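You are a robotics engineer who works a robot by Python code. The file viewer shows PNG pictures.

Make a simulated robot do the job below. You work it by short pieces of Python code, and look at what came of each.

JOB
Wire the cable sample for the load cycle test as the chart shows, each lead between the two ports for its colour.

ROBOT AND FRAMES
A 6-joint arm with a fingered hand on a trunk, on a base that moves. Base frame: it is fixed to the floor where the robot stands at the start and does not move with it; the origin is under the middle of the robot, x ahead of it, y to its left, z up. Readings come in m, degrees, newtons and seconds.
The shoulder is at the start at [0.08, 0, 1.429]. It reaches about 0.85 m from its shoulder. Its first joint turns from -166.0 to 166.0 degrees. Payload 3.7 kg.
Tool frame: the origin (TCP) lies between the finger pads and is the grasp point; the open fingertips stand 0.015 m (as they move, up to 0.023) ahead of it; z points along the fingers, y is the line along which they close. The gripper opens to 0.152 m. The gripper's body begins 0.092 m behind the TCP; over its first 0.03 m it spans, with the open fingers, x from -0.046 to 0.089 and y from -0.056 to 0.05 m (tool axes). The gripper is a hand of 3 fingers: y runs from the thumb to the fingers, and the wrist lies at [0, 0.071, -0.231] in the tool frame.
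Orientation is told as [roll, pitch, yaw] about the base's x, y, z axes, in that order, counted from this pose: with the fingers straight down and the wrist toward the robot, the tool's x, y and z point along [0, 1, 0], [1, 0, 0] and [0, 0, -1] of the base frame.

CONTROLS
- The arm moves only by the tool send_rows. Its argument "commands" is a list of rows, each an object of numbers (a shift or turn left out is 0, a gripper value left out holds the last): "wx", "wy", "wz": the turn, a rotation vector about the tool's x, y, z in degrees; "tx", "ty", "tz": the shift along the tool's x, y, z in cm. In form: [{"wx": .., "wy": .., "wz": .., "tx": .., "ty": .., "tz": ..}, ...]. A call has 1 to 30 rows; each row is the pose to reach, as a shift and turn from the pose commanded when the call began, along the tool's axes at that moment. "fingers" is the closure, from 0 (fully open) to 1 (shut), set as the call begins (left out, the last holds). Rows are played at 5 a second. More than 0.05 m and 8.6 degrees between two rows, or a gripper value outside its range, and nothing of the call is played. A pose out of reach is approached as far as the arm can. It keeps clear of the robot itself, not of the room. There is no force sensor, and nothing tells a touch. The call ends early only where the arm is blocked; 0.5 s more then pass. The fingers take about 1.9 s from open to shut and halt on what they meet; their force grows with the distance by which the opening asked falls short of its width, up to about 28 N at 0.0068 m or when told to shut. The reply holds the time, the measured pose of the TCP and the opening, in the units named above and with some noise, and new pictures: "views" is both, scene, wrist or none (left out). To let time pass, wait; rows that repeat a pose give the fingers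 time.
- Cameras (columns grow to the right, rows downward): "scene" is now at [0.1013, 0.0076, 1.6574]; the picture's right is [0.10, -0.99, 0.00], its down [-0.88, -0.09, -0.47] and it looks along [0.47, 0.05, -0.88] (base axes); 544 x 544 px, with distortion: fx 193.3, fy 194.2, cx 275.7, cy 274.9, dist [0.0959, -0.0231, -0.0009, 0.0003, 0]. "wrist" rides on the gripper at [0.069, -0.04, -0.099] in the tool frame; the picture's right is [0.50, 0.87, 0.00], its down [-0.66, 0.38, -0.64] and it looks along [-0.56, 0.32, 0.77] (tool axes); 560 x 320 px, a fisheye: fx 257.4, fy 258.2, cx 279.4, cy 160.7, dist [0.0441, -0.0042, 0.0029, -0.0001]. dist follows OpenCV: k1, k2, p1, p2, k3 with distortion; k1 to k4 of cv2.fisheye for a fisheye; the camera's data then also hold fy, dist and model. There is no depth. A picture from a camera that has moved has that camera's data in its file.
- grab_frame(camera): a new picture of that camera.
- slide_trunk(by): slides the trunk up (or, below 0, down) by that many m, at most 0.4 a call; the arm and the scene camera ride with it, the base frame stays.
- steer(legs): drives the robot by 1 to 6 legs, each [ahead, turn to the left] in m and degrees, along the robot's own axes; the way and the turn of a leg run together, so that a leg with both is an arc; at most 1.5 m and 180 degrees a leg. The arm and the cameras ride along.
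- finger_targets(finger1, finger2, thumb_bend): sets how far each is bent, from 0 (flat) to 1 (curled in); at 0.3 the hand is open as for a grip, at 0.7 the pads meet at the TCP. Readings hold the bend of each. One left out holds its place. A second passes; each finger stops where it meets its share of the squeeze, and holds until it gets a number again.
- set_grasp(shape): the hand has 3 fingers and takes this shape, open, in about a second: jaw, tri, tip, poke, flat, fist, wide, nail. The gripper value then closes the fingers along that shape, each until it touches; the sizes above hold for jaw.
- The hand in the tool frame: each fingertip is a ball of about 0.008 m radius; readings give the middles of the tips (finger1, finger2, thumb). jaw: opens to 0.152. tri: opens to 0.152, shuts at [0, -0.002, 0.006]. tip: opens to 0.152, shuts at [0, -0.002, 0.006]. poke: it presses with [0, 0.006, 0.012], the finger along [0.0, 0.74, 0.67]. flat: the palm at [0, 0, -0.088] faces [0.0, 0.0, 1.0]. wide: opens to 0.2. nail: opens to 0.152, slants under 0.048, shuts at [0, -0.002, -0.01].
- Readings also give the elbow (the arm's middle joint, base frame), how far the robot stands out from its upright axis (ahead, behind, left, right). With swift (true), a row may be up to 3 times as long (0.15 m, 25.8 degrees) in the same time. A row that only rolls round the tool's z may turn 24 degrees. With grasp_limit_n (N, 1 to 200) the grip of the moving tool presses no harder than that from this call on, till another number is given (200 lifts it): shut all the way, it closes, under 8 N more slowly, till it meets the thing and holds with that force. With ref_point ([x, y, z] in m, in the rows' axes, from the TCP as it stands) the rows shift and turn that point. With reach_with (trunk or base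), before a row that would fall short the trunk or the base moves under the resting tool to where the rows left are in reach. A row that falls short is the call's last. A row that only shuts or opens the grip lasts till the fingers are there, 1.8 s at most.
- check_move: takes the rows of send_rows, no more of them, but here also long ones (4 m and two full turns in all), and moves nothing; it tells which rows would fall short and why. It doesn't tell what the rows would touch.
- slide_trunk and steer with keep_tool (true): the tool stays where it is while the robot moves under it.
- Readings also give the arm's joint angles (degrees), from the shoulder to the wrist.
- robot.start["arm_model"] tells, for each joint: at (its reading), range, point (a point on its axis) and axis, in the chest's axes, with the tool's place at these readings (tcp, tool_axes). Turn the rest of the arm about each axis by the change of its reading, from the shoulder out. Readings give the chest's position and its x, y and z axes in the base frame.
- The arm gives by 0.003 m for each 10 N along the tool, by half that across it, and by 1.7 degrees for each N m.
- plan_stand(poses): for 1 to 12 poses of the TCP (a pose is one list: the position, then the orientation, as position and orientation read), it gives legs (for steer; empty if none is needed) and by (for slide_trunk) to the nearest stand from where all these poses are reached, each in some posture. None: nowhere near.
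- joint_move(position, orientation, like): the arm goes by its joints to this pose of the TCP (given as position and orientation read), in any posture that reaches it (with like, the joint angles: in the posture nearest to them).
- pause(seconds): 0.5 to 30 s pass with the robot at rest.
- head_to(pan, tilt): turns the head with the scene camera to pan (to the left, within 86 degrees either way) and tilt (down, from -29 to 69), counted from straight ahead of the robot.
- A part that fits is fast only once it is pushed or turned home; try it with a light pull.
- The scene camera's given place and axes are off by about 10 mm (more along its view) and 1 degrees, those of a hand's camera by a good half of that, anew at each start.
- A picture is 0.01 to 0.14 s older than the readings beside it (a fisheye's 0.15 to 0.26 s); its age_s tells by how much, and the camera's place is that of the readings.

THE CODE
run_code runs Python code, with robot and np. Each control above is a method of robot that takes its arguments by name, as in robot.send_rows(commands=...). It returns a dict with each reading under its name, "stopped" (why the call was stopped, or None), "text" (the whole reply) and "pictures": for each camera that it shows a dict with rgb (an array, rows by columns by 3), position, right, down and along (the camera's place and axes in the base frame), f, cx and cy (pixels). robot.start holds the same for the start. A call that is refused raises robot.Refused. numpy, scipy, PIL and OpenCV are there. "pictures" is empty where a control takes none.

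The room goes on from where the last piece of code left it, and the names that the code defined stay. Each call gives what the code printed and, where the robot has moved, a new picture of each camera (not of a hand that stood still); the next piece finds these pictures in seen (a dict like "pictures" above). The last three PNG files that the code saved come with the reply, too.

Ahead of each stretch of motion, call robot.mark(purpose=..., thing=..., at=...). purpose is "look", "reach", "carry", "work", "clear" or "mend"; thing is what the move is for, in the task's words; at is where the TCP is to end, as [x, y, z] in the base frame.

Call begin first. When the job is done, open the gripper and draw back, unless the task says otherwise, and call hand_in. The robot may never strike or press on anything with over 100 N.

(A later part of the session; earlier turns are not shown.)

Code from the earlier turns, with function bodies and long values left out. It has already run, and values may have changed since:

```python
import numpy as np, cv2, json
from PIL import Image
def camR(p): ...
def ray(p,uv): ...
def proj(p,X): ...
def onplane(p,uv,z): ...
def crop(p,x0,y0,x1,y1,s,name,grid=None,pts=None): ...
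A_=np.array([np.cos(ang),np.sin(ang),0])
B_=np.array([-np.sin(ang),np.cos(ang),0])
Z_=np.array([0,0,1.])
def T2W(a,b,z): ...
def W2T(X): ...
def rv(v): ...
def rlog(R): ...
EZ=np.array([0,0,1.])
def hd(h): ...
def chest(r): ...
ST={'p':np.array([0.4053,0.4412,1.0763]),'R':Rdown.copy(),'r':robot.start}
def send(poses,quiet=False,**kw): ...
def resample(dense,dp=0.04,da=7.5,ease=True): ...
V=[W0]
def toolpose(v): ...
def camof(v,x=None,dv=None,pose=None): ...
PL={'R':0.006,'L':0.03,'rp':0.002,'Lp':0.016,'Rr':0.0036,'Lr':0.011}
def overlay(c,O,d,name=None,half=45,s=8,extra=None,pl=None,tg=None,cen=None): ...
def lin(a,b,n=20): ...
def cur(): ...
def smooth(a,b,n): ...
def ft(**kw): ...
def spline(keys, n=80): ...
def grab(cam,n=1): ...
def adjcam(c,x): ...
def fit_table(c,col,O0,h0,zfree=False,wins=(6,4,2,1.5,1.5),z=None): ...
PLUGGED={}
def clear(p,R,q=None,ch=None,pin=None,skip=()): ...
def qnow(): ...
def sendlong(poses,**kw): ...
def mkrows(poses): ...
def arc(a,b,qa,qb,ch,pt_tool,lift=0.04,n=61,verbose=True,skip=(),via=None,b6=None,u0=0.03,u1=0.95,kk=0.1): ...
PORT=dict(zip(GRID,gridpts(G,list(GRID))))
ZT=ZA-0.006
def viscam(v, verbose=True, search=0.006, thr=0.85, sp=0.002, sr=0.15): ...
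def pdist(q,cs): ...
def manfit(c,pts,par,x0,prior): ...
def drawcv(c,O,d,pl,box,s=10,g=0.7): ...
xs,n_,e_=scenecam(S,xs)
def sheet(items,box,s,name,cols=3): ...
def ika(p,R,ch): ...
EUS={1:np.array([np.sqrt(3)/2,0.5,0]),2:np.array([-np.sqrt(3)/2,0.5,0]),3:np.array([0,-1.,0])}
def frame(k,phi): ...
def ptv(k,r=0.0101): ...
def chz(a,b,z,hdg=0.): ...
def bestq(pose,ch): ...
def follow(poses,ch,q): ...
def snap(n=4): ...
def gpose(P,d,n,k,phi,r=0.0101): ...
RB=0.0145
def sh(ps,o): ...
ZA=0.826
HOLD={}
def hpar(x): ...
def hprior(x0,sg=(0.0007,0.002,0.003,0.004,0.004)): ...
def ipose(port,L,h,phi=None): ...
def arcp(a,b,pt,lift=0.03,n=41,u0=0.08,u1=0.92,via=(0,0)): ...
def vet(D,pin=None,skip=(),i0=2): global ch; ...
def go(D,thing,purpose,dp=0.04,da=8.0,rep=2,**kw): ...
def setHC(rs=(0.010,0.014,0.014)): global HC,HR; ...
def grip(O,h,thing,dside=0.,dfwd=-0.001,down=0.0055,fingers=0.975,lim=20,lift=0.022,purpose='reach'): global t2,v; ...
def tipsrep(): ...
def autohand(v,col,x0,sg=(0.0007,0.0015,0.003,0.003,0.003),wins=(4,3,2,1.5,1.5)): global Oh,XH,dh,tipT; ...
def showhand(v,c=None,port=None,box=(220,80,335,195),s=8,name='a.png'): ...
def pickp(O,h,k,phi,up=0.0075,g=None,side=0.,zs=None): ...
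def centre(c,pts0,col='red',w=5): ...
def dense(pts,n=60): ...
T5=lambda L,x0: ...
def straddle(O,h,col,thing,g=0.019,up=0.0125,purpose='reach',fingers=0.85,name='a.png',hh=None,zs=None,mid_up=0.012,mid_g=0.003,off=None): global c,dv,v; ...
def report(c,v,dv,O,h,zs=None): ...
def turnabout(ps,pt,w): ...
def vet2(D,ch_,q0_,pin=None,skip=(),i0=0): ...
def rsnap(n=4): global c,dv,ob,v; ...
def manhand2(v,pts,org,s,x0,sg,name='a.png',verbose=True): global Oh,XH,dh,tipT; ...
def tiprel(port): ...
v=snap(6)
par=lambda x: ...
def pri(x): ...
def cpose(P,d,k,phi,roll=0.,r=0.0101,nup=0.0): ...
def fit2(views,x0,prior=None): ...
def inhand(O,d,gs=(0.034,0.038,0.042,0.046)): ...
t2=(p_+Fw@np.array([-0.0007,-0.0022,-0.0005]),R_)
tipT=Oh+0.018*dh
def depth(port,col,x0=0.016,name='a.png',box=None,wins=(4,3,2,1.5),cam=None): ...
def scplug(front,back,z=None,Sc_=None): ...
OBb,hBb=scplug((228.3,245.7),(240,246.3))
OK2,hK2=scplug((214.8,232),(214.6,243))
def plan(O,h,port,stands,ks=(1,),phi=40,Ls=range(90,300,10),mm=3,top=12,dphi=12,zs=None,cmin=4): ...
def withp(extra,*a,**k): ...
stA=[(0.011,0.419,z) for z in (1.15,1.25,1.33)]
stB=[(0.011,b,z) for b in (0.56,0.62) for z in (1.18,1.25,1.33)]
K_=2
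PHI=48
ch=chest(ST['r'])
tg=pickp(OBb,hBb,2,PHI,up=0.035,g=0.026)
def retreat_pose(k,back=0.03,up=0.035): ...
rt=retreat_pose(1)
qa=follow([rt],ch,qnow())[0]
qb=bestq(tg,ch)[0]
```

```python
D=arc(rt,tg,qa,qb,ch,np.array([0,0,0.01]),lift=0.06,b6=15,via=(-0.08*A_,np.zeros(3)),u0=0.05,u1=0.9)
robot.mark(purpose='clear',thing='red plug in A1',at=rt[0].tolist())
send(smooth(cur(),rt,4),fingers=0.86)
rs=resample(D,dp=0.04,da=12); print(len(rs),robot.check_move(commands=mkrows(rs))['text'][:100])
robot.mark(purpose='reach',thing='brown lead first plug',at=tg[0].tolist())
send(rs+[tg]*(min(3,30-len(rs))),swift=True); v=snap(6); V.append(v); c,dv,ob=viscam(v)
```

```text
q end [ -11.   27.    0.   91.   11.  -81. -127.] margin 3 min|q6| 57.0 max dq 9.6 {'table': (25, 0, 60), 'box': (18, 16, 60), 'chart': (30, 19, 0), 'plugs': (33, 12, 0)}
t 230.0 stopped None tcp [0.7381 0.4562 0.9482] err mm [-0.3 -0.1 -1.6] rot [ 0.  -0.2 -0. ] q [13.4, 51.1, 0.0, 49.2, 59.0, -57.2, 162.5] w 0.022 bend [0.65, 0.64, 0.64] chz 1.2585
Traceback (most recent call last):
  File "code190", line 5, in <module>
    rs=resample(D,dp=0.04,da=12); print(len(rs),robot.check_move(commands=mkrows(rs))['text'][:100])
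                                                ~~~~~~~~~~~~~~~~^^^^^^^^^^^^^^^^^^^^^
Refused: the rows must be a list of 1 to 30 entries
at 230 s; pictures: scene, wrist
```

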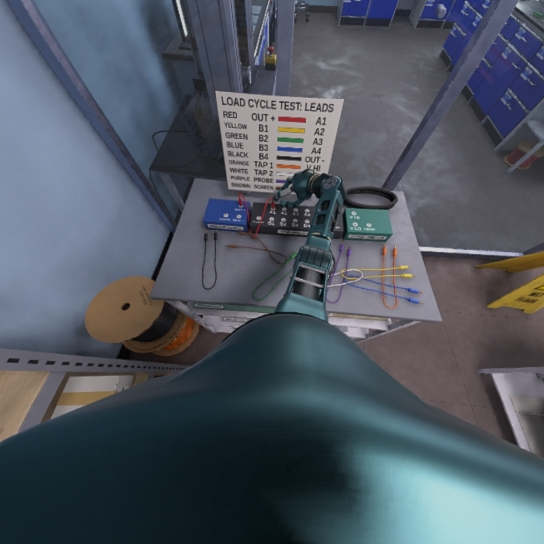

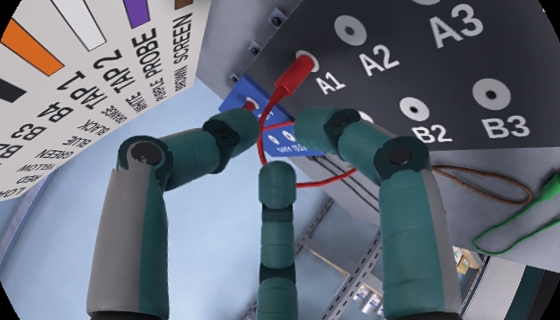

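```python
def travel(D,thing,purpose,rep=3,dp=0.04,da=8.0,damax=15,**kw):
    while True:
        rs=resample(D,dp=dp,da=da)
        if len(rs)+rep<=30 or da>=damax: break
        da+=0.5; dp*=1.04
    sw=da>8.3 or dp>0.048
    ck=robot.check_move(commands=mkrows(rs[:30]))['text'].split('\n')[0]
    if 'every row' not in ck: print(ck); return False
    robot.mark(purpose=purpose,thing=thing,at=D[-1][0].tolist())
    if sw: kw['swift']=True
    sendlong(rs+[D[-1]]*rep,**kw); return True
if travel(D,'brown lead first plug','reach'):
    v=snap(6); V.append(v); c,dv,ob=viscam(v)
```

```text
would fall short: row 22, 23, 24, 25, 26, 27 (row 22: joint 6 at its end (1 is at the shoulder); short by 0.003 m and 108.0 degrees; another posture of the arm reaches the last pose; with reach_with the robot looks for a place from which the rows are in reach)
at 230 s; pictures: scene, wrist
```

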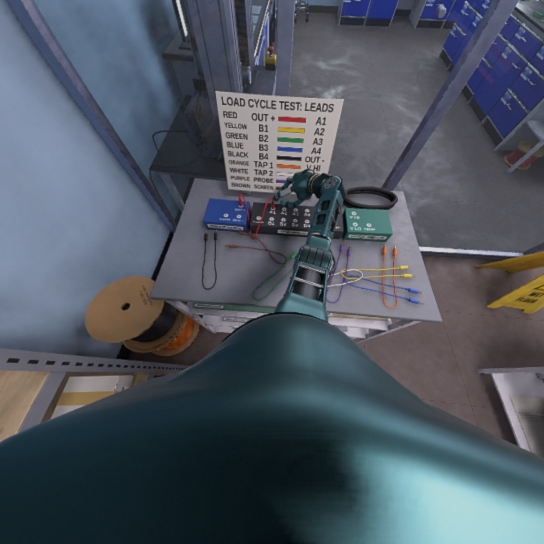

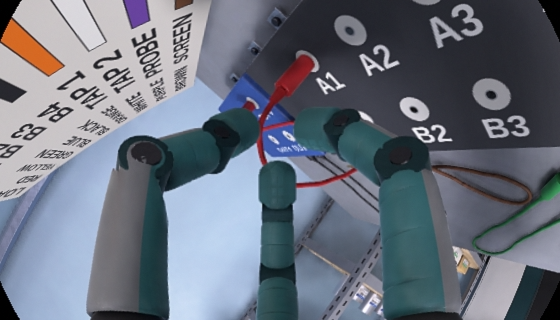

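```python
rs=resample(D,dp=0.05,da=13); print(len(rs)); print(np.array([[r_[k] for k in ('wx','wy','wz')] for r_ in mkrows(rs)]).round()); print(follow(rs,ch,qnow()).round())
```

```text
28
[[   0.    1.   -2.]
 [   0.   11.  -11.]
 [   0.   20.  -20.]
 [  -0.   29.  -30.]
 [  -1.   38.  -39.]
 [  -1.   46.  -48.]
 [  -2.   55.  -58.]
 [  -3.   64.  -68.]
 [  -4.   72.  -77.]
 [  -6.   81.  -87.]
 [  -7.   89.  -98.]
 [  -9.   96. -108.]
 [ -11.  103. -119.]
 [ -13.  110. -130.]
 [ -15.  115. -142.]
 [ -17.  120. -154.]
 [ -19.  124. -167.]
 [ -20.  127. -180.]
 [ -21.  128. -195.]
 [ -20.  127. -210.]
 [ -18.  123. -227.]
 [   4.  -38.   81.]
 [   2.  -28.   72.]
 [  -2.  -18.   64.]
 [  -5.   -9.   55.]
 [  -9.    0.   47.]
 [ -12.    6.   40.]
 [ -12.    6.   40.]]
[[  13.   47.    0.   61.   55.  -61.  168.]
 [  11.   43.    0.   74.   48.  -65.  165.]
 [   8.   40.    0.   84.   43.  -68.  160.]
 [   5.   37.    0.   93.   38.  -70.  153.]
 [   2.   34.    0.   99.   34.  -72.  145.]
 [  -2.   31.    0.  105.   29.  -72.  136.]
 [  -6.   27.    0.  109.   25.  -72.  126.]
 [  -9.   24.    0.  113.   22.  -71.  115.]
 [ -12.   20.    0.  115.   19.  -70.  104.]
 [ -14.   17.    0.  116.   16.  -67.   92.]
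 [ -16.   13.    0.  117.   15.  -65.   80.]
 [ -16.   10.    0.  117.   14.  -62.   67.]
 [ -16.    7.    0.  116.   14.  -60.   53.]
 [ -15.    5.    0.  116.   16.  -58.   38.]
 [ -13.    4.    0.  115.   18.  -58.   22.]
 [ -11.    3.    0.  114.   20.  -58.    7.]
 [  -8.    3.    0.  113.   22.  -60.   -9.]
 [  -5.    4.    0.  112.   24.  -63.  -24.]
 [  -3.    6.    0.  112.   25.  -66.  -38.]
 [  -1.    8.    0.  111.   25.  -70.  -52.]
 [  -0.   11.    0.  110.   25.  -74.  -64.]
 [  -0.   14.    0.  108.   24.  -78.  -76.]
 [  -1.   18.    0.  106.   22.  -81.  -87.]
 [  -2.   22.    0.  104.   20.  -84.  -98.]
 [  -5.   25.    0.  101.   17.  -86. -109.]
 [  -7.   29.    0.   97.   14.  -88. -120.]
 [ -10.   29.    0.   93.   12.  -85. -127.]
 [ -11.   27.    0.   91.   11.  -81. -127.]]
at 230 s; pictures: none, as the robot has not moved
```

```python
def mkrows(poses):
    rows=[]; prev=np.zeros(3)
    for p,R in poses:
        t=ST['R'].T@(p-ST['p'])*100; w=np.degrees(rlog(ST['R'].T@R)); nw=np.linalg.norm(w)
        if nw>20:
            w2=w*(1-360/nw)
            if np.linalg.norm(w2-prev)<np.linalg.norm(w-prev): w=w2
        prev=w; rows.append(dict(tx=float(t[0]),ty=float(t[1]),tz=float(t[2]),wx=float(w[0]),wy=float(w[1]),wz=float(w[2])))
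    return rows
def travel(D,thing,purpose,rep=3,dp=0.04,da=8.0,damax=14,**kw):
    # split where the turn from the call's start would pass 200 degrees
    ang=np.r_[0,np.cumsum([np.degrees(np.linalg.norm(rlog(D[i+1][1]@D[i][1].T))) for i in range(len(D)-1)])]
    parts=1 if ang[-1]<250 else 2
    while True:
        rs=resample(D,dp=dp,da=da)
        if len(rs)+rep<=30*parts or da>=damax: break
        da+=0.5; dp*=1.04
    if da>8.3 or dp>0.048: kw['swift']=True
    n1=len(rs) if parts==1 else (len(rs)+1)//2
    ck=robot.check_move(commands=mkrows(rs[:min(n1,30)]))['text'].split('\n')[0]
    if 'every row' not in ck: print(ck); return False
    robot.mark(purpose=purpose,thing=thing,at=D[-1][0].tolist())
    if parts==2:
        r=send(rs[:n1],quiet=True,**kw)
        if r['stopped']: return False
        rs=rs[n1:]; ck=robot.check_move(commands=mkrows(rs[:30]))['text'].split('\n')[0]
        if 'every row' not in ck: print(ck); return False
    sendlong(rs+[D[-1]]*rep,**kw); return True
if travel(D,'brown lead first plug','reach'):
    v=snap(6); V.append(v); c,dv,ob=viscam(v)
```

```text
t 240.1 stopped None tcp [0.5728 0.6308 0.8664] err mm [-0.6  1.2 -1.6] rot [ 0.2  0.  -0.1] q [-10.5, 27.2, 0.0, 90.4, 11.7, -80.9, -127.4] w 0.022 bend [0.65, 0.64, 0.64] chz 1.2585
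picture still moving (11, 3)
no ports seen
at 241 s; pictures: scene, wrist
```

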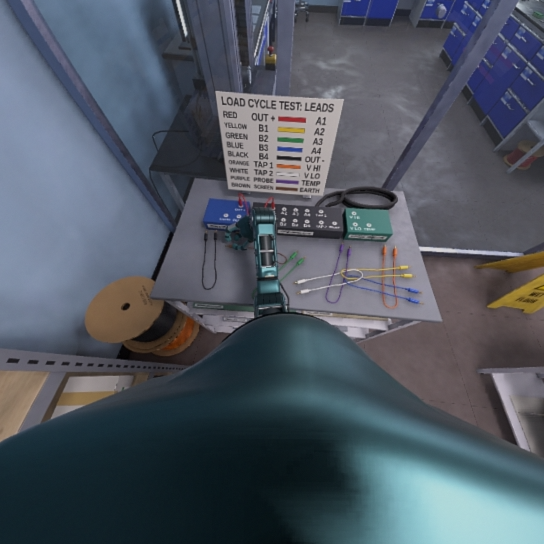

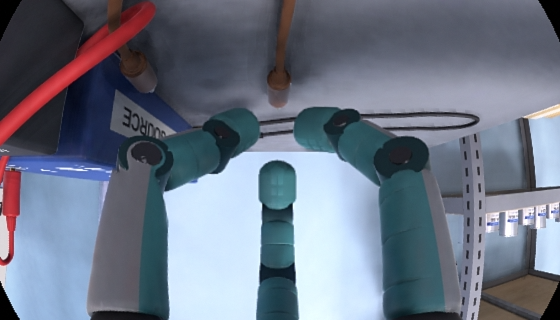

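```python
o=crop(v,245,55,315,125,12,None,10); Image.fromarray((255*(o/255.)**0.6).astype(np.uint8)).save('b.png')
X=onplane(c,np.array([[280.,80.]]),ZA)[0]; print(W2T(X))
O,h,inf=fit_table(c,'brown',X+0.0283*hd(92),92,z=ZA); print('plug',W2T(O),round(h,1),inf['n'],round(inf['rms'],2),(inf['sd']*1000).round(1))
O2,h2,inf=fit_table(c,'brown',O,h,zfree=True,z=ZA,wins=(2,1.5,1.5)); print('plug',W2T(O2),round(h2,1),inf['n'],round(inf['rms'],2),(inf['sd']*1000).round(1))
overlay(c,O2,hd(h2),'a.png',half=35,s=12,tg=inf['tg'][0])
```

```text
[0.5732 0.6306 0.826 ]
plug [0.5732 0.6566 0.826 ] 91.9 38 0.66 [0.1 0.6 0.4 0. ]
plug [0.573  0.6693 0.8197] 90.6 38 0.45 [0.1 1.3 0.4 0.6]
at 241 s; pictures: b.png, a.png
```

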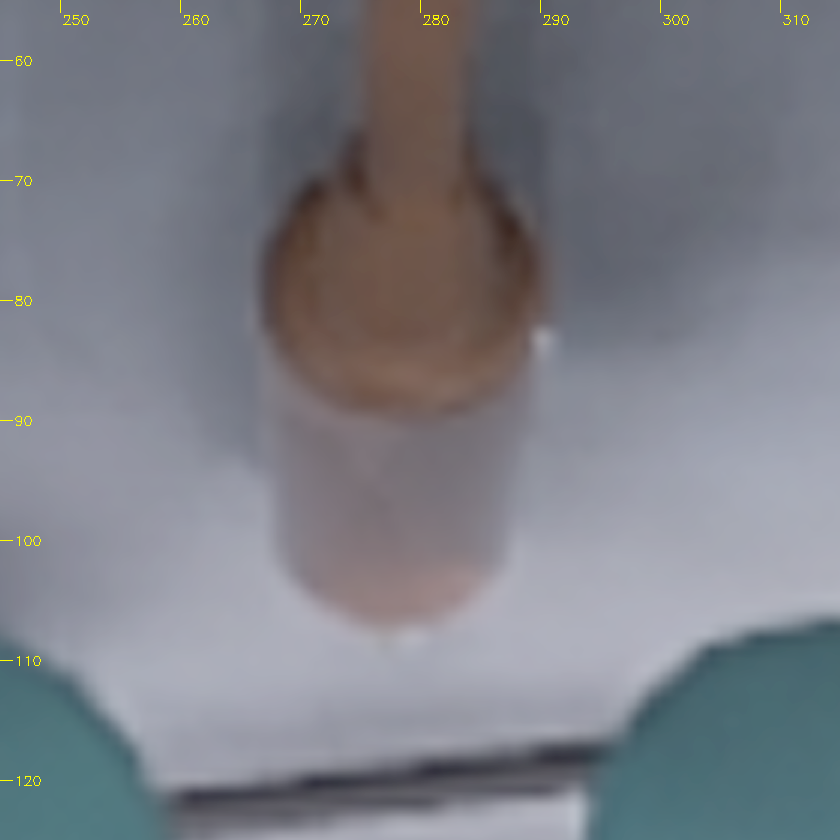

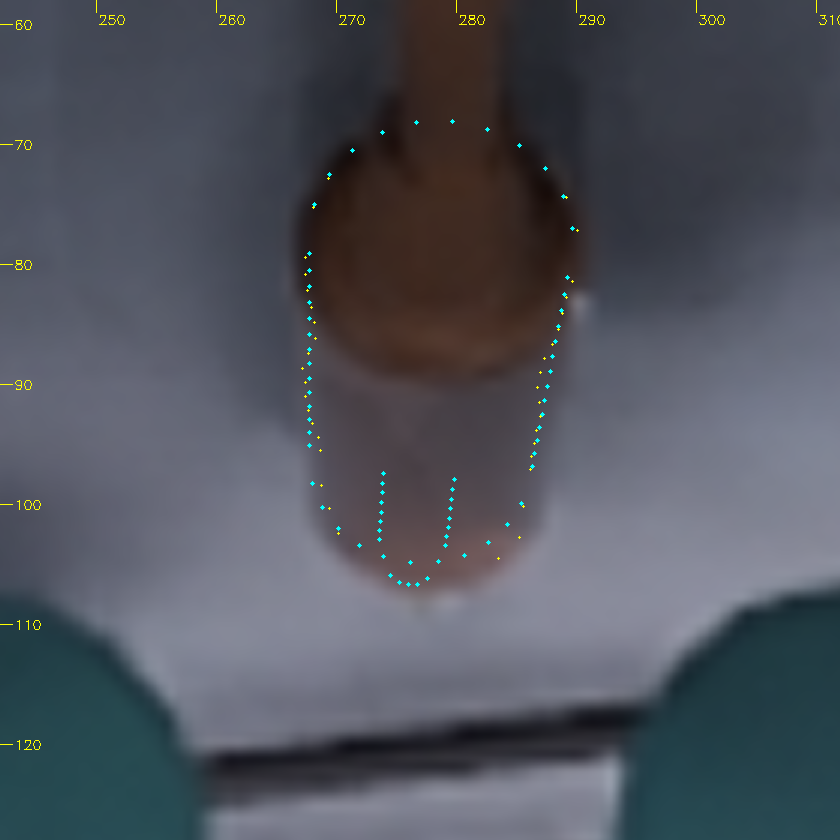

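```python
FN={1:'finger1',2:'finger2',3:'thumb_bend'}
def preshape(k,third=0.70,pair=0.652):
    return ft(**{FN[j]:(third if j==k else pair) for j in (1,2,3)})
def rpose(O,h,k,phi,hgt,g,r=0.0178,zs=None,side=0.):
    # pose with the open pair's reading centres hgt above the surface, g behind the shoulder
    d=hd(h); P=O-g*d+side*np.cross(Z_,d); P=P.copy(); P[2]=(ZT if zs is None else zs)+hgt
    R=np.array([np.cross(Z_,d),Z_,d]).T@frame(k,phi).T; return P-R@(-r/2*EUS[k]+0.006*EZ),R
def nailh(phi): f=np.radians(phi); return 0.008*(abs(0.574*np.sin(f)-0.41*np.cos(f))+0.287*np.cos(f)+0.819*np.sin(f)+0.866*np.cos(f))
print([(p_,round(nailh(p_)*1000,1)) for p_ in (35,38,42,48,55,62)])
off=np.array(ST['r']['position'])-ST['p']; print(W2T(off))
h=92; tg=sh(rpose(O,h,K_,PHI,nailh(PHI)+0.003,0.020),off); mid=(tg[0]+0.009*Z_-0.002*hd(h),tg[1])
D=spline([cur(),mid,tg]); setHC((0.018,0.0085,0.018)); vet(D)
robot.mark(purpose='reach',thing='brown lead first plug',at=tg[0].tolist()); preshape(2)
send(resample(D,dp=0.012,da=6)+[tg]*3); tipsrep(); rsnap(6)
def rrep(O,h,zs=None):
    p,R=toolpose(v); p=p+dv[:3]; R=rv(dv[3:])@R; X=p+np.array(v['r']['fingertips'])@R.T-O; d=hd(h); out=np.c_[-X@d,X@np.cross(Z_,d),X[:,2]+0.006]
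    m=out[[i for i in range(3) if i!=K_-1]].mean(0); print('reading centres (g,side,height over plug base)',(out*1000).round(1).tolist(),'pair mid',(m*1000).round(1)); return m
rrep(O,h)
Image.fromarray(drawcv(c,O,hd(h),PL,np.array([235,85,325,175]),10)).save('a.png')
```

```text
[(35, np.float64(11.4)), (38, np.float64(11.5)), (42, np.float64(11.9)), (48, np.float64(12.3)), (55, np.float64(12.5)), (62, np.float64(12.6))]
[-0.0006  0.001  -0.0015]
q end [ -12.   26.    0.   88.   10.  -77. -126.] margin 33.7 min|q6| 77.0 {'table': (4, 0, 79), 'box': (18, 16, 9), 'chart': (193, 16, 2), 'plugs': (121, 16, 24)}
t 241.5 stopped None tcp [0.5728 0.6306 0.8665] err mm [-0.6  1.  -1.5] rot [ 0.2  0.1 -0.1] q [-10.5, 27.2, 0.0, 90.4, 11.6, -80.9, -127.4] w 0.0163 bend [0.65, 0.7, 0.65] chz 1.2585
tips r,z [(0.0185, 0.0056), (0.008, 0.0063), (0.018, 0.006)]
t 242.8 stopped None tcp [0.575  0.638  0.8446] err mm [ 0.5 -0.1 -2.4] rot [0.2 0.1 0.3] q [-11.6, 26.4, 0.0, 87.0, 10.9, -76.5, -126.8] w 0.0163 bend [0.65, 0.7, 0.65] chz 1.2585
tips [[16.0, 9.3, 5.6], [-6.8, 4.2, 6.3], [0.2, -18.0, 6.0]] gap 31.5
no ports seen
frames (8, 6)
reading centres (g,side,height over plug base) [[22.4, 15.2, 15.8], [9.1, -0.6, 26.9], [22.0, -16.4, 15.6]] pair mid [22.2 -0.6 15.7]
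at 243 s; pictures: scene, wrist, a.png
```

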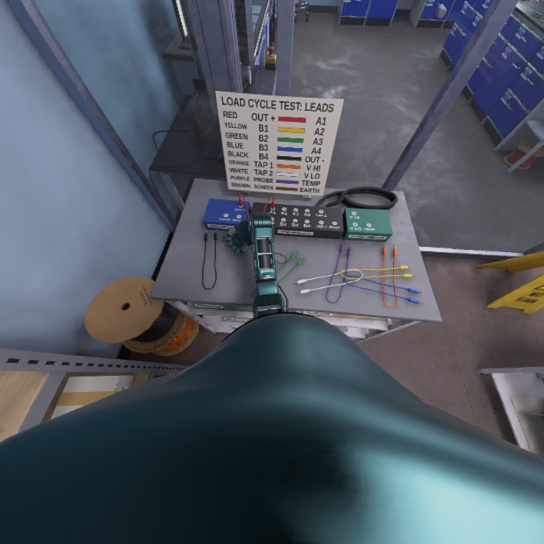

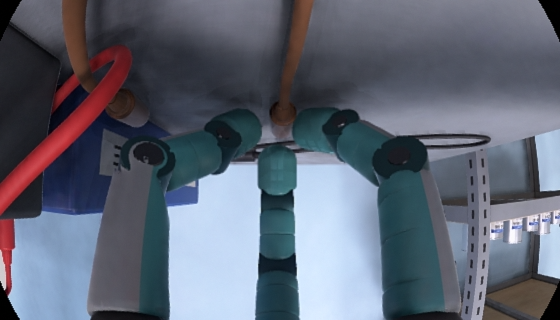

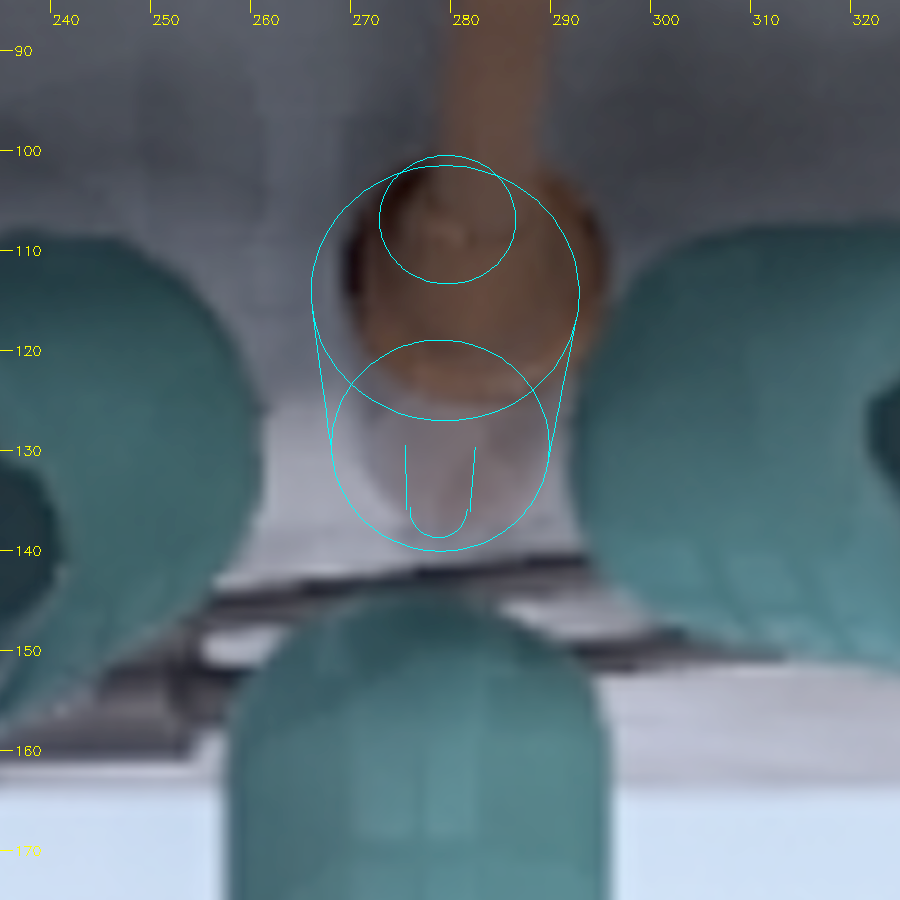

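```python
def mantable(pts,org,s,O0,h0,sg=(0.003,0.003,0.0015,2.0),name='a.png',box=None):
    t=W2T(O0); P={k:[(org[0]+q[0]/s,org[1]+q[1]/s) for q in pts[k]] for k in pts}
    par=lambda x:(T2W(x[0],x[1],x[2]),hd(x[3]*1000),PL); x0=np.r_[t,h0/1000]
    x=manfit(c,P,par,x0,lambda x:(x-x0)/np.r_[sg[:3],sg[3]/1000]); O,d,_=par(x)
    if name:
        u=proj(c,O-0.014*d)[0].round().astype(int); Image.fromarray(drawcv(c,O,d,PL,np.array([u[0]-45,u[1]-45,u[0]+45,u[1]+45]),8)).save(name)
    return O,x[3]*1000
O,h=mantable({'back':[(340,265),(608,270),(480,403),(400,380),(560,377),(385,180),(560,178)],'front':[(400,503),(470,535),(530,522)],'side':[(358,430)]},(235,85),10,O,h); m=rrep(O,h)
```

```text
manfit [571.4 656.2 825.2  92.9] sd [0.2 1.  0.3 0.4] rms 0.22
reading centres (g,side,height over plug base) [[21.9, 13.7, 16.6], [8.8, -2.3, 27.6], [21.9, -17.9, 16.3]] pair mid [21.9 -2.1 16.5]
at 243 s; pictures: a.png
```

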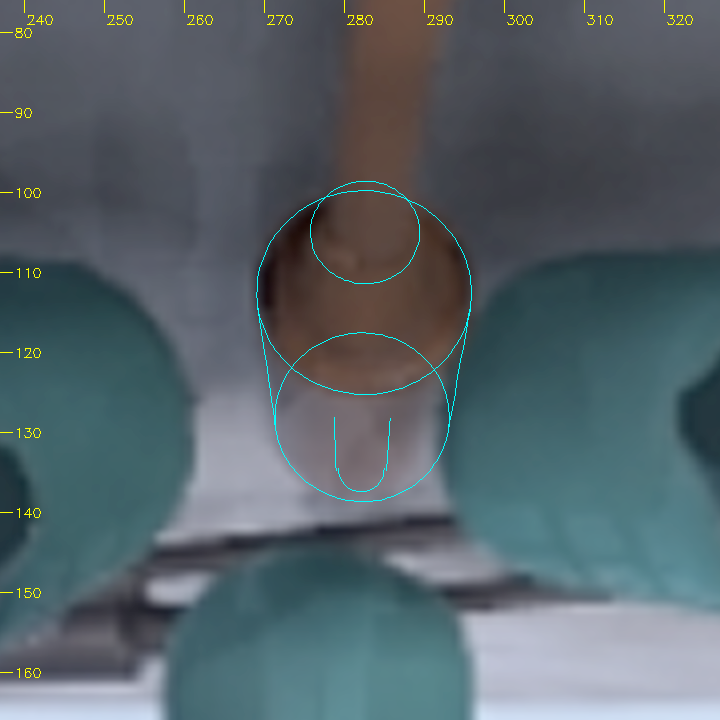

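```python
def pinch(m,h,thing,g=0.0195,pre=0.0005,num=0.72,lift=0.02,back=0.003):
    global t2
    p_,R_=cur(); d=hd(h); o=(m[0]-g)*d-m[1]*np.cross(Z_,d); dn=m[2]-(nailh(PHI)-pre); t2=(p_+o-dn*Z_,R_)
    robot.mark(purpose='reach',thing=thing,at=t2[0].tolist())
    send([(p_+o-0.5*dn*Z_,R_),t2,t2]); tipsrep()
    ft(**{FN[j]:num for j in (1,2,3) if j!=K_}); tipsrep(); HOLD.update(k=K_,phi=PHI)
    t3=(t2[0]+lift*Z_-back*d,R_); robot.mark(purpose='carry',thing=thing,at=t3[0].tolist())
    send(smooth(t2,t3,3)+[t3]*2); tipsrep(); rsnap(4)
def wcrop(box=(230,75,330,175),s=9,name='a.png',g=0.6):
    o=crop(v,*box,s,None,10); Image.fromarray((255*(o/255.)**g).astype(np.uint8)).save(name)
pinch(m,h,'brown lead first plug'); wcrop()
```

```text
t 243.5 stopped None tcp [0.5735 0.6398 0.8406] err mm [ 1.2 -0.6 -1.7] rot [ 0.2 -0.   0.3] q [-11.9, 25.8, 0.0, 87.0, 10.7, -75.8, -126.6] w 0.0161 bend [0.65, 0.7, 0.65] chz 1.2586
tips [[16.0, 9.3, 5.6], [-6.8, 4.2, 6.3], [0.2, -18.0, 6.0]] gap 31.5
t 244.4 stopped None tcp [0.571  0.638  0.8424] err mm [-1.2 -2.5  0.1] rot [ 0.2 -0.   0.3] q [-11.9, 25.8, 0.0, 87.1, 10.7, -76.0, -126.6] w 0.0061 bend [0.67, 0.7, 0.7] chz 1.2586
tips r,z [(0.0132, 0.0083), (0.008, 0.0063), (0.0115, 0.0081)]
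tips [[11.8, 5.9, 8.3], [-6.8, 4.2, 6.3], [0.0, -11.5, 8.1]] gap 21.0
t 245.5 stopped None tcp [0.5736 0.637  0.8616] err mm [ 1.2 -0.5 -0.7] rot [0.2 0.1 0.3] q [-11.7, 26.7, 0.0, 89.8, 10.7, -79.5, -126.1] w 0.0061 bend [0.67, 0.7, 0.7] chz 1.2585
tips [[11.8, 5.9, 8.3], [-6.8, 4.2, 6.3], [0.0, -11.5, 8.1]] gap 21.0
no ports seen
frames (9, 2)
at 246 s; pictures: scene, wrist, a.png
```

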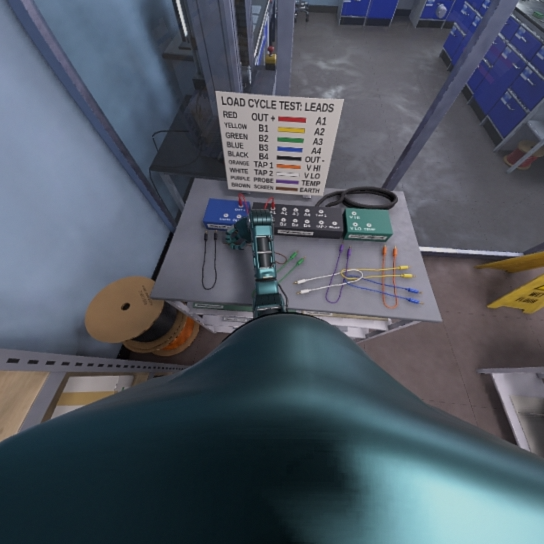

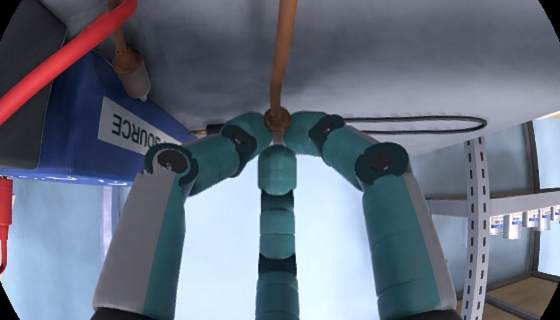

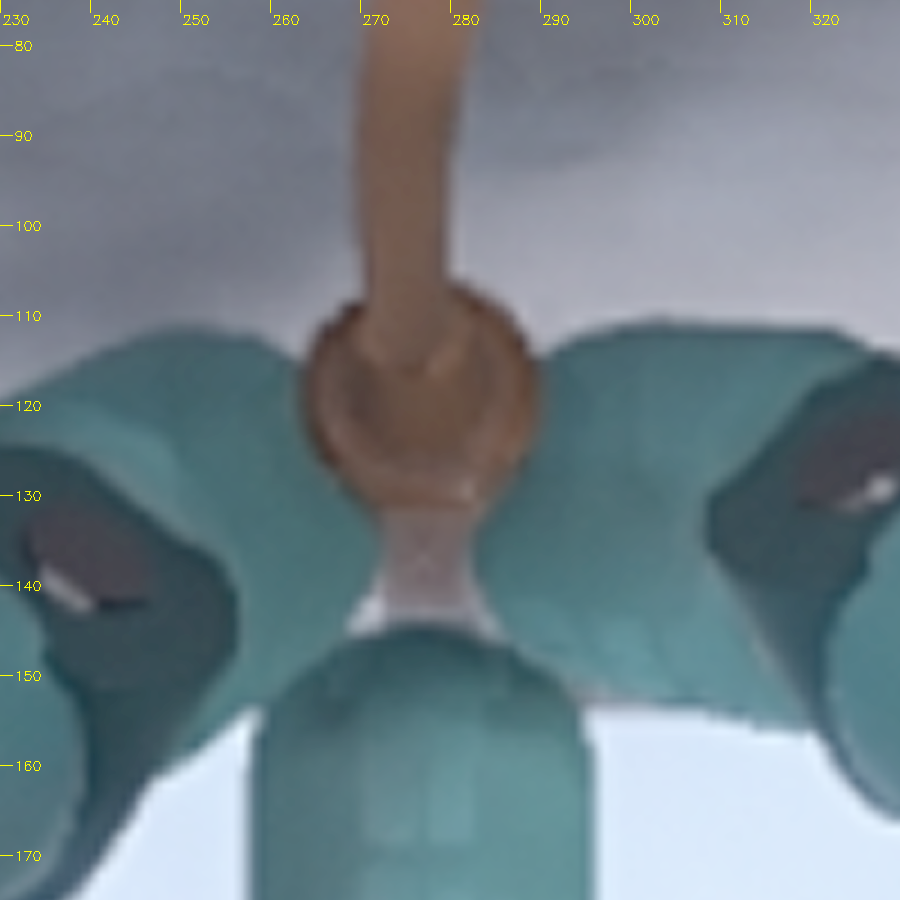

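```python
pts={'back':[(303,400),(542,400),(425,508),(340,480),(510,478),(335,320),(500,310)],'front':[(425,603)]}
manhand2(v,pts,(230,75),9,(0,-0.004,0.018,0.0,0.0),(0.001,0.002,0.0015,0.01,0.002),name=None); showhand(v,box=(235,85,325,175),s=8)
setHC((0.013,0.008,0.012)); pt=ptv(2,RB)
for L in (115,120,125):
    b=ipose('SCREEN',L,0.012); D=arcp(cur(),b,pt,lift=0.035,n=41,u0=0.1,u1=0.9); print(L,end=' '); vet(D,pin=tipT); vet(lin(b,ipose('SCREEN',L,-0.011),6),i0=0)
```

```text
manfit [-0.2 -5.3 19.5 -2.4  0.2  1.7] sd [0.3 0.2 1.  0.5 1.9 0.5] rms 0.23
115 q end [ -32.   48.    0.   50.  -66.  -65. -148.] margin 17.6 min|q6| 65.0 {'table': (36, 24, 2), 'box': (10, 24, 40), 'chart': (93, 16, 40), 'plugs': (62, 16, 40)}
q end [ -32.   49.    0.   44.  -69.  -63. -143.] margin 23.7 min|q6| 63.0 {'table': (56, 8, 5), 'box': (2, 8, 5), 'chart': (93, 16, 0), 'plugs': (47, 16, 5)}
120 q end [ -31.   44.    0.   59.  -62.  -63. -156.] margin 12.8 min|q6| 63.0 {'table': (36, 24, 2), 'box': (10, 24, 40), 'chart': (96, 16, 40), 'plugs': (62, 16, 40)}
q end [ -31.   43.    0.   55.  -64.  -61. -151.] margin 16.3 min|q6| 61.0 {'table': (56, 8, 5), 'box': (2, 8, 5), 'chart': (96, 16, 0), 'plugs': (48, 16, 5)}
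125 q end [ -31.   40.    0.   67.  -57.  -60. -163.] margin 7.4 min|q6| 60.0 {'table': (36, 24, 2), 'box': (10, 24, 40), 'chart': (100, 16, 40), 'plugs': (63, 15, 40)}
q end [ -31.   39.    0.   63.  -60.  -58. -158.] margin 9.4 min|q6| 58.0 {'table': (56, 8, 5), 'box': (2, 8, 5), 'chart': (100, 16, 0), 'plugs': (49, 16, 5)}
at 246 s; pictures: a.png
```

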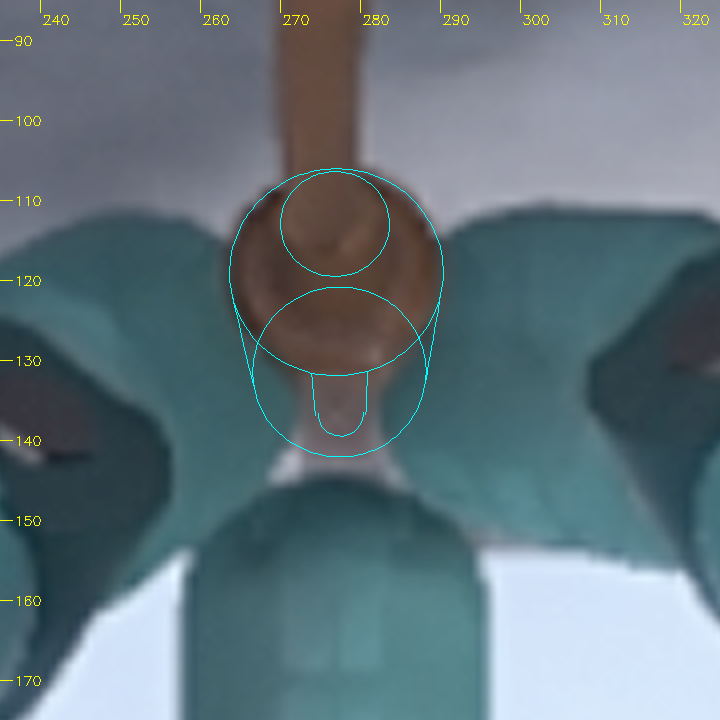

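```python
S=grab('scene',8); Sc=adjcam(S,xs); o=crop(S,215,180,300,265,11,None,10); Image.fromarray((255*(o/255.)**0.75).astype(np.uint8)).save('b.png')
sheet([V[-3],V[-2],V[-1]],(0,0,200,300),3,'a.png',3)
```

```text
at 246 s; pictures: b.png, a.png
```

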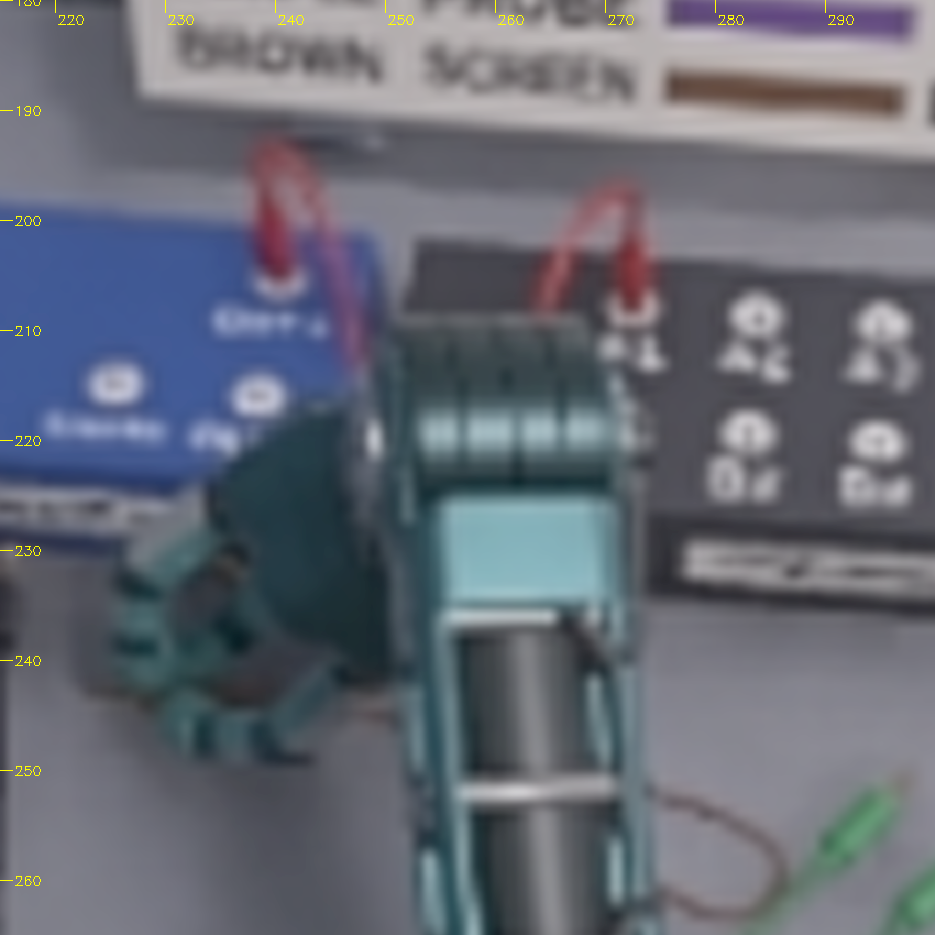

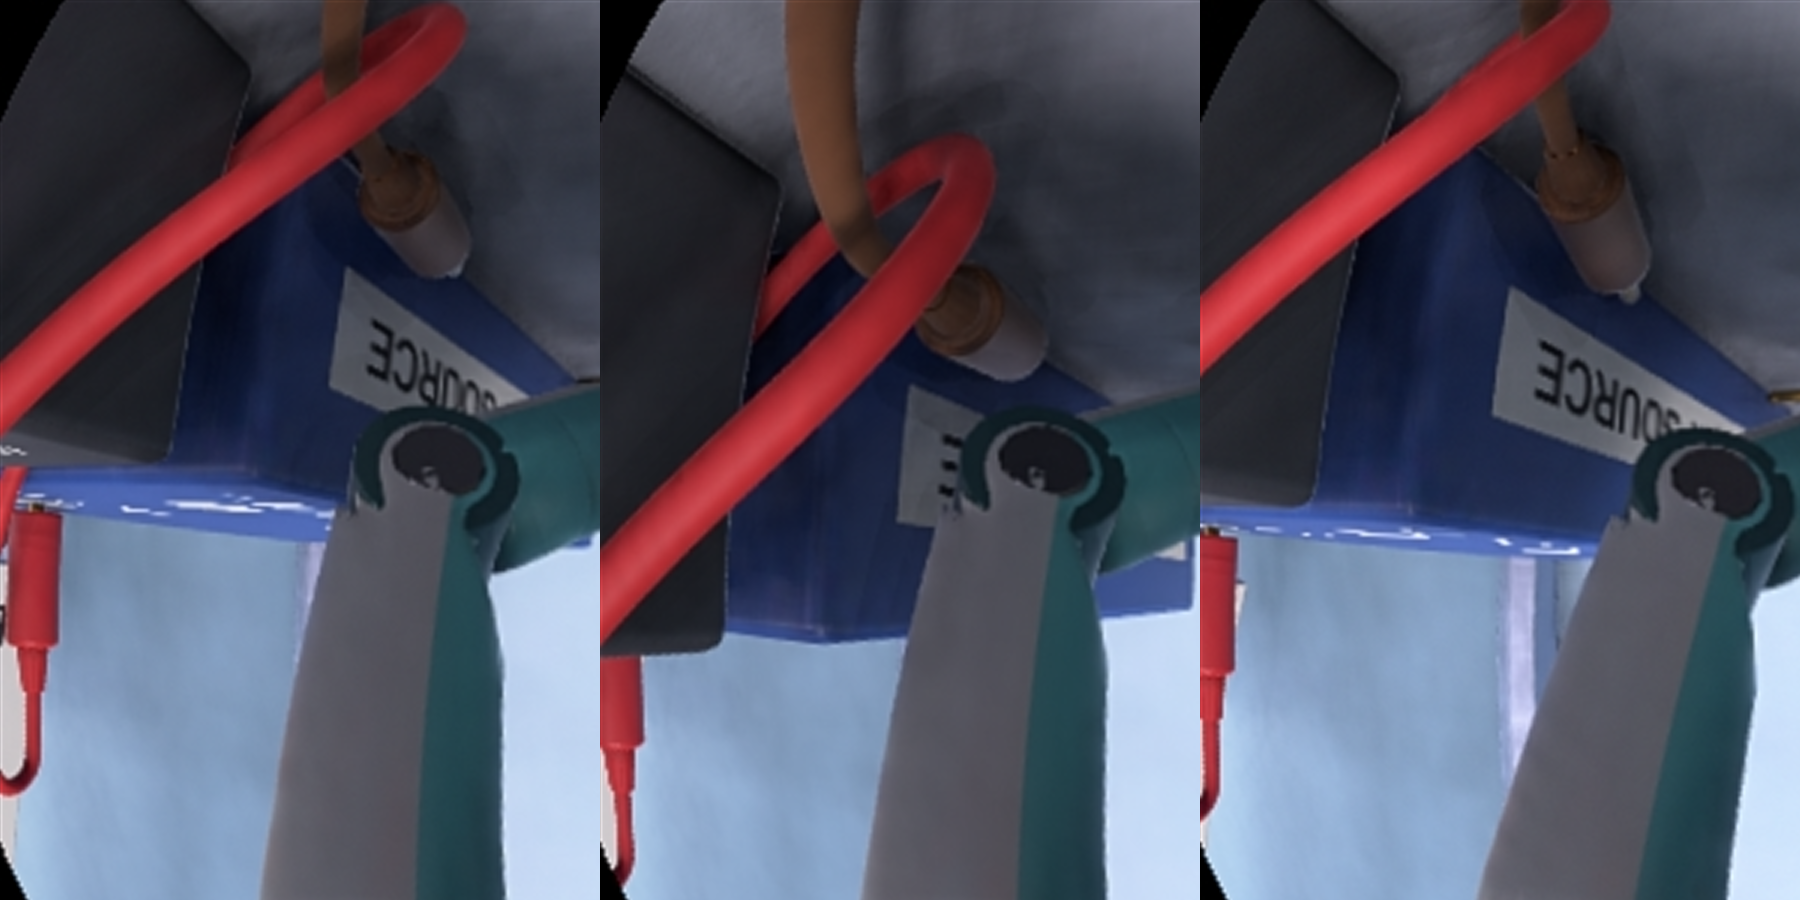

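```python
def curve3(c1,pts1,c2,pts2):
    out=[]
    for q in pts1:
        r_=ray(c1,np.array([q],float)); r_=np.array(r_).reshape(-1,3)[-1]; ts=np.linspace(0.03,1.0,2000); X=c1['position']+ts[:,None]*r_/np.linalg.norm(r_); uv=proj(c2,X)
        ds=np.array([abs(pdist(u,[np.array(pts2,float)])) for u in uv[::4]]); i=ds.argmin()*4; out.append(np.r_[W2T(X[i]),ds.min()])
    return np.array(out)
print(curve3(camof(V[-3]),[(2,135),(33,103),(67,75),(100,48),(133,23),(152,8)],Sc,[(269,198),(265,204),(262,214),(258,226),(254.4,237),(253,239)]).round(3))
cw=camof(V[-3]); Image.fromarray(drawcv(cw,PORT['OUT+'],-Z_,PL,np.array([0,150,50,230]),10)).save('a.png')
```

```text
[[0.631 0.541 0.875 0.096]
 [0.625 0.543 0.869 0.024]
 [0.62  0.546 0.863 0.124]
 [0.614 0.547 0.857 0.069]
 [0.61  0.551 0.849 0.058]
 [0.609 0.556 0.841 0.056]]
at 246 s; pictures: a.png
```

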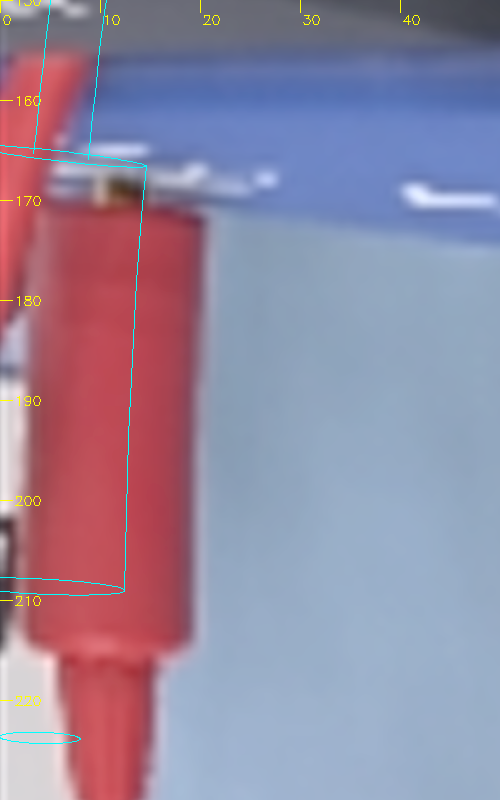

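```python
its=[]
for i,w in enumerate(V):
    if 'r' not in w: continue
    cw=camof(w); 
    for port in ('OUT+','A1'):
        t=w['r']['time']
        if (port=='OUT+' and t>106) or (port=='A1' and t>227):
            Xc=(PORT[port]-cw['position'])@camR(cw); u=proj(cw,PORT[port])[0]
            if Xc[2]>0.02 and 15<u[0]<545 and 15<u[1]<305: its.append((i,port,t,u.round(),round(np.degrees(np.arcsin((cw['position']-PORT[port])[2]/np.linalg.norm(Xc)))),round(np.linalg.norm(Xc),2)))
for x in its: print(x)
tiles=[]
for i,port,t,u,el,ds in its[-24:]:
    im=np.pad(V[i]['rgb'],((40,40),(40,40),(0,0))); x,y=int(u[0])+40,int(u[1])+40; tl=cv2.resize(im[y-25:y+25,x-25:x+25],None,fx=5,fy=5,interpolation=cv2.INTER_CUBIC); cv2.putText(tl,'%d %s %d'%(i,port,t),(3,15),0,0.5,(255,255,0),1); tiles.append(tl)
while len(tiles)%6: tiles.append(tiles[-1]*0)
Image.fromarray(np.vstack([np.hstack(tiles[i:i+6]) for i in range(0,len(tiles),6)])).save('a.png')
```

```text
(36, 'OUT+', 107.1, array([321., 106.]), 36, np.float64(0.15))
(37, 'OUT+', 109.0, array([304.,  51.]), 40, np.float64(0.26))
(58, 'OUT+', 157.1, array([249., 132.]), 16, np.float64(0.28))
(62, 'OUT+', 171.2, array([235., 137.]), 19, np.float64(0.28))
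(63, 'OUT+', 174.1, array([ 74., 181.]), 65, np.float64(0.16))
(64, 'OUT+', 175.2, array([ 71., 180.]), 64, np.float64(0.15))
(70, 'OUT+', 190.1, array([ 42., 196.]), 72, np.float64(0.13))
(71, 'OUT+', 192.7, array([ 44., 200.]), 71, np.float64(0.12))
(72, 'OUT+', 194.0, array([ 49., 188.]), 74, np.float64(0.14))
(73, 'OUT+', 198.1, array([ 30., 281.]), 60, np.float64(0.13))
(74, 'OUT+', 202.5, array([ 39., 255.]), 65, np.float64(0.15))
(75, 'OUT+', 206.0, array([228., 130.]), 22, np.float64(0.29))
(76, 'OUT+', 206.0, array([228., 130.]), 22, np.float64(0.29))
(77, 'OUT+', 206.5, array([227., 130.]), 22, np.float64(0.29))
(78, 'OUT+', 208.0, array([249., 105.]), 15, np.float64(0.28))
(79, 'OUT+', 212.4, array([146., 202.]), 70, np.float64(0.16))
(80, 'OUT+', 212.4, array([146., 202.]), 70, np.float64(0.16))
(81, 'OUT+', 213.7, array([155., 196.]), 71, np.float64(0.15))
(82, 'OUT+', 217.7, array([151., 175.]), 75, np.float64(0.16))
(83, 'OUT+', 217.7, array([151., 175.]), 75, np.float64(0.16))
(84, 'OUT+', 223.6, array([265., 111.]), 23, np.float64(0.28))
(85, 'OUT+', 224.8, array([259., 114.]), 19, np.float64(0.28))
(86, 'OUT+', 226.9, array([249., 126.]), 15, np.float64(0.28))
(87, 'OUT+', 227.8, array([248., 128.]), 14, np.float64(0.27))
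(87, 'A1', 227.8, array([309.,  98.]), 28, np.float64(0.14))
(88, 'OUT+', 228.7, array([247., 128.]), 15, np.float64(0.27))
(88, 'A1', 228.7, array([310.,  97.]), 29, np.float64(0.14))
at 246 s; pictures: a.png
```

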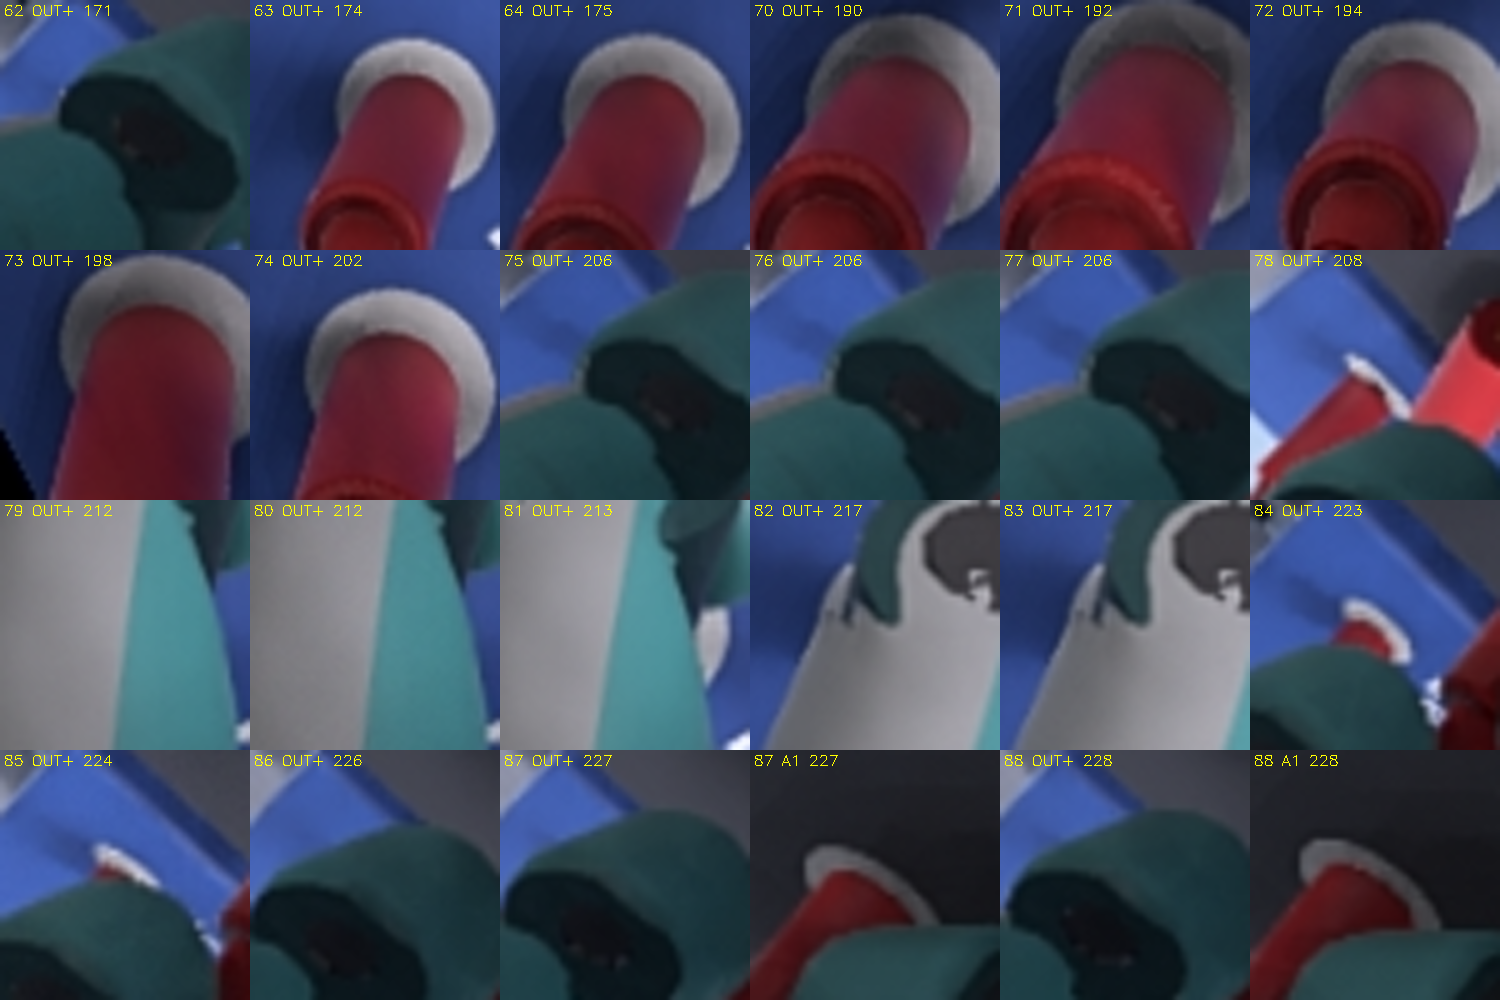

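```python
b=ipose('SCREEN',118,0.015); D=arcp(cur(),b,pt,lift=0.075,n=61,u0=0.08,u1=0.75,via=(0.01*Z_,0.004*B_)); m_,c_=vet(D,pin=tipT)
print([ (W2T(p+R@tipT)*1000).round().astype(int).tolist() for p,R in D[::6]])
if m_>2 and c_>4 and travel(D,'brown lead first plug to SCREEN','carry',dp=0.028,da=7.5,rep=4):
    tipsrep(); rsnap(4); showhand(v,c,'SCREEN',box=(235,85,325,175),s=10); tiprel('SCREEN')
```

```text
q end [ -32.   45.    0.   56.  -64.  -64. -153.] margin 10.1 min|q6| 64.0 {'table': (36, 24, 2), 'box': (13, 24, 60), 'chart': (95, 16, 60), 'plugs': (64, 15, 60)}
[[571, 675, 842], [577, 671, 884], [586, 661, 910], [598, 646, 927], [614, 629, 938], [631, 610, 942], [648, 590, 940], [665, 571, 935], [680, 556, 924], [690, 548, 908], [696, 543, 888]]
t 249.8 stopped None tcp [0.6864 0.5582 0.9247] err mm [-0.4 -0.7 -2.2] rot [-0.2  0.1 -0. ] q [-31.5, 45.2, 0.0, 56.3, -63.4, -63.8, -153.5] w 0.0057 bend [0.68, 0.7, 0.7] chz 1.2585
tips [[10.2, 6.5, 7.6], [-6.8, 4.2, 6.3], [0.0, -11.5, 8.1]] gap 20.7
ports ['OUT-', 'EARTH'] dv [1.  1.1 0.4] [ 0.01 -0.01 -0.01] res 0.024 actual-cmd [ 1.   1.  -0.3]
frames (5, 4)
tip rel port [ 1.   1.1 14.6] tilt deg [-0.1  0. ]
at 250 s; pictures: scene, wrist, a.png
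```

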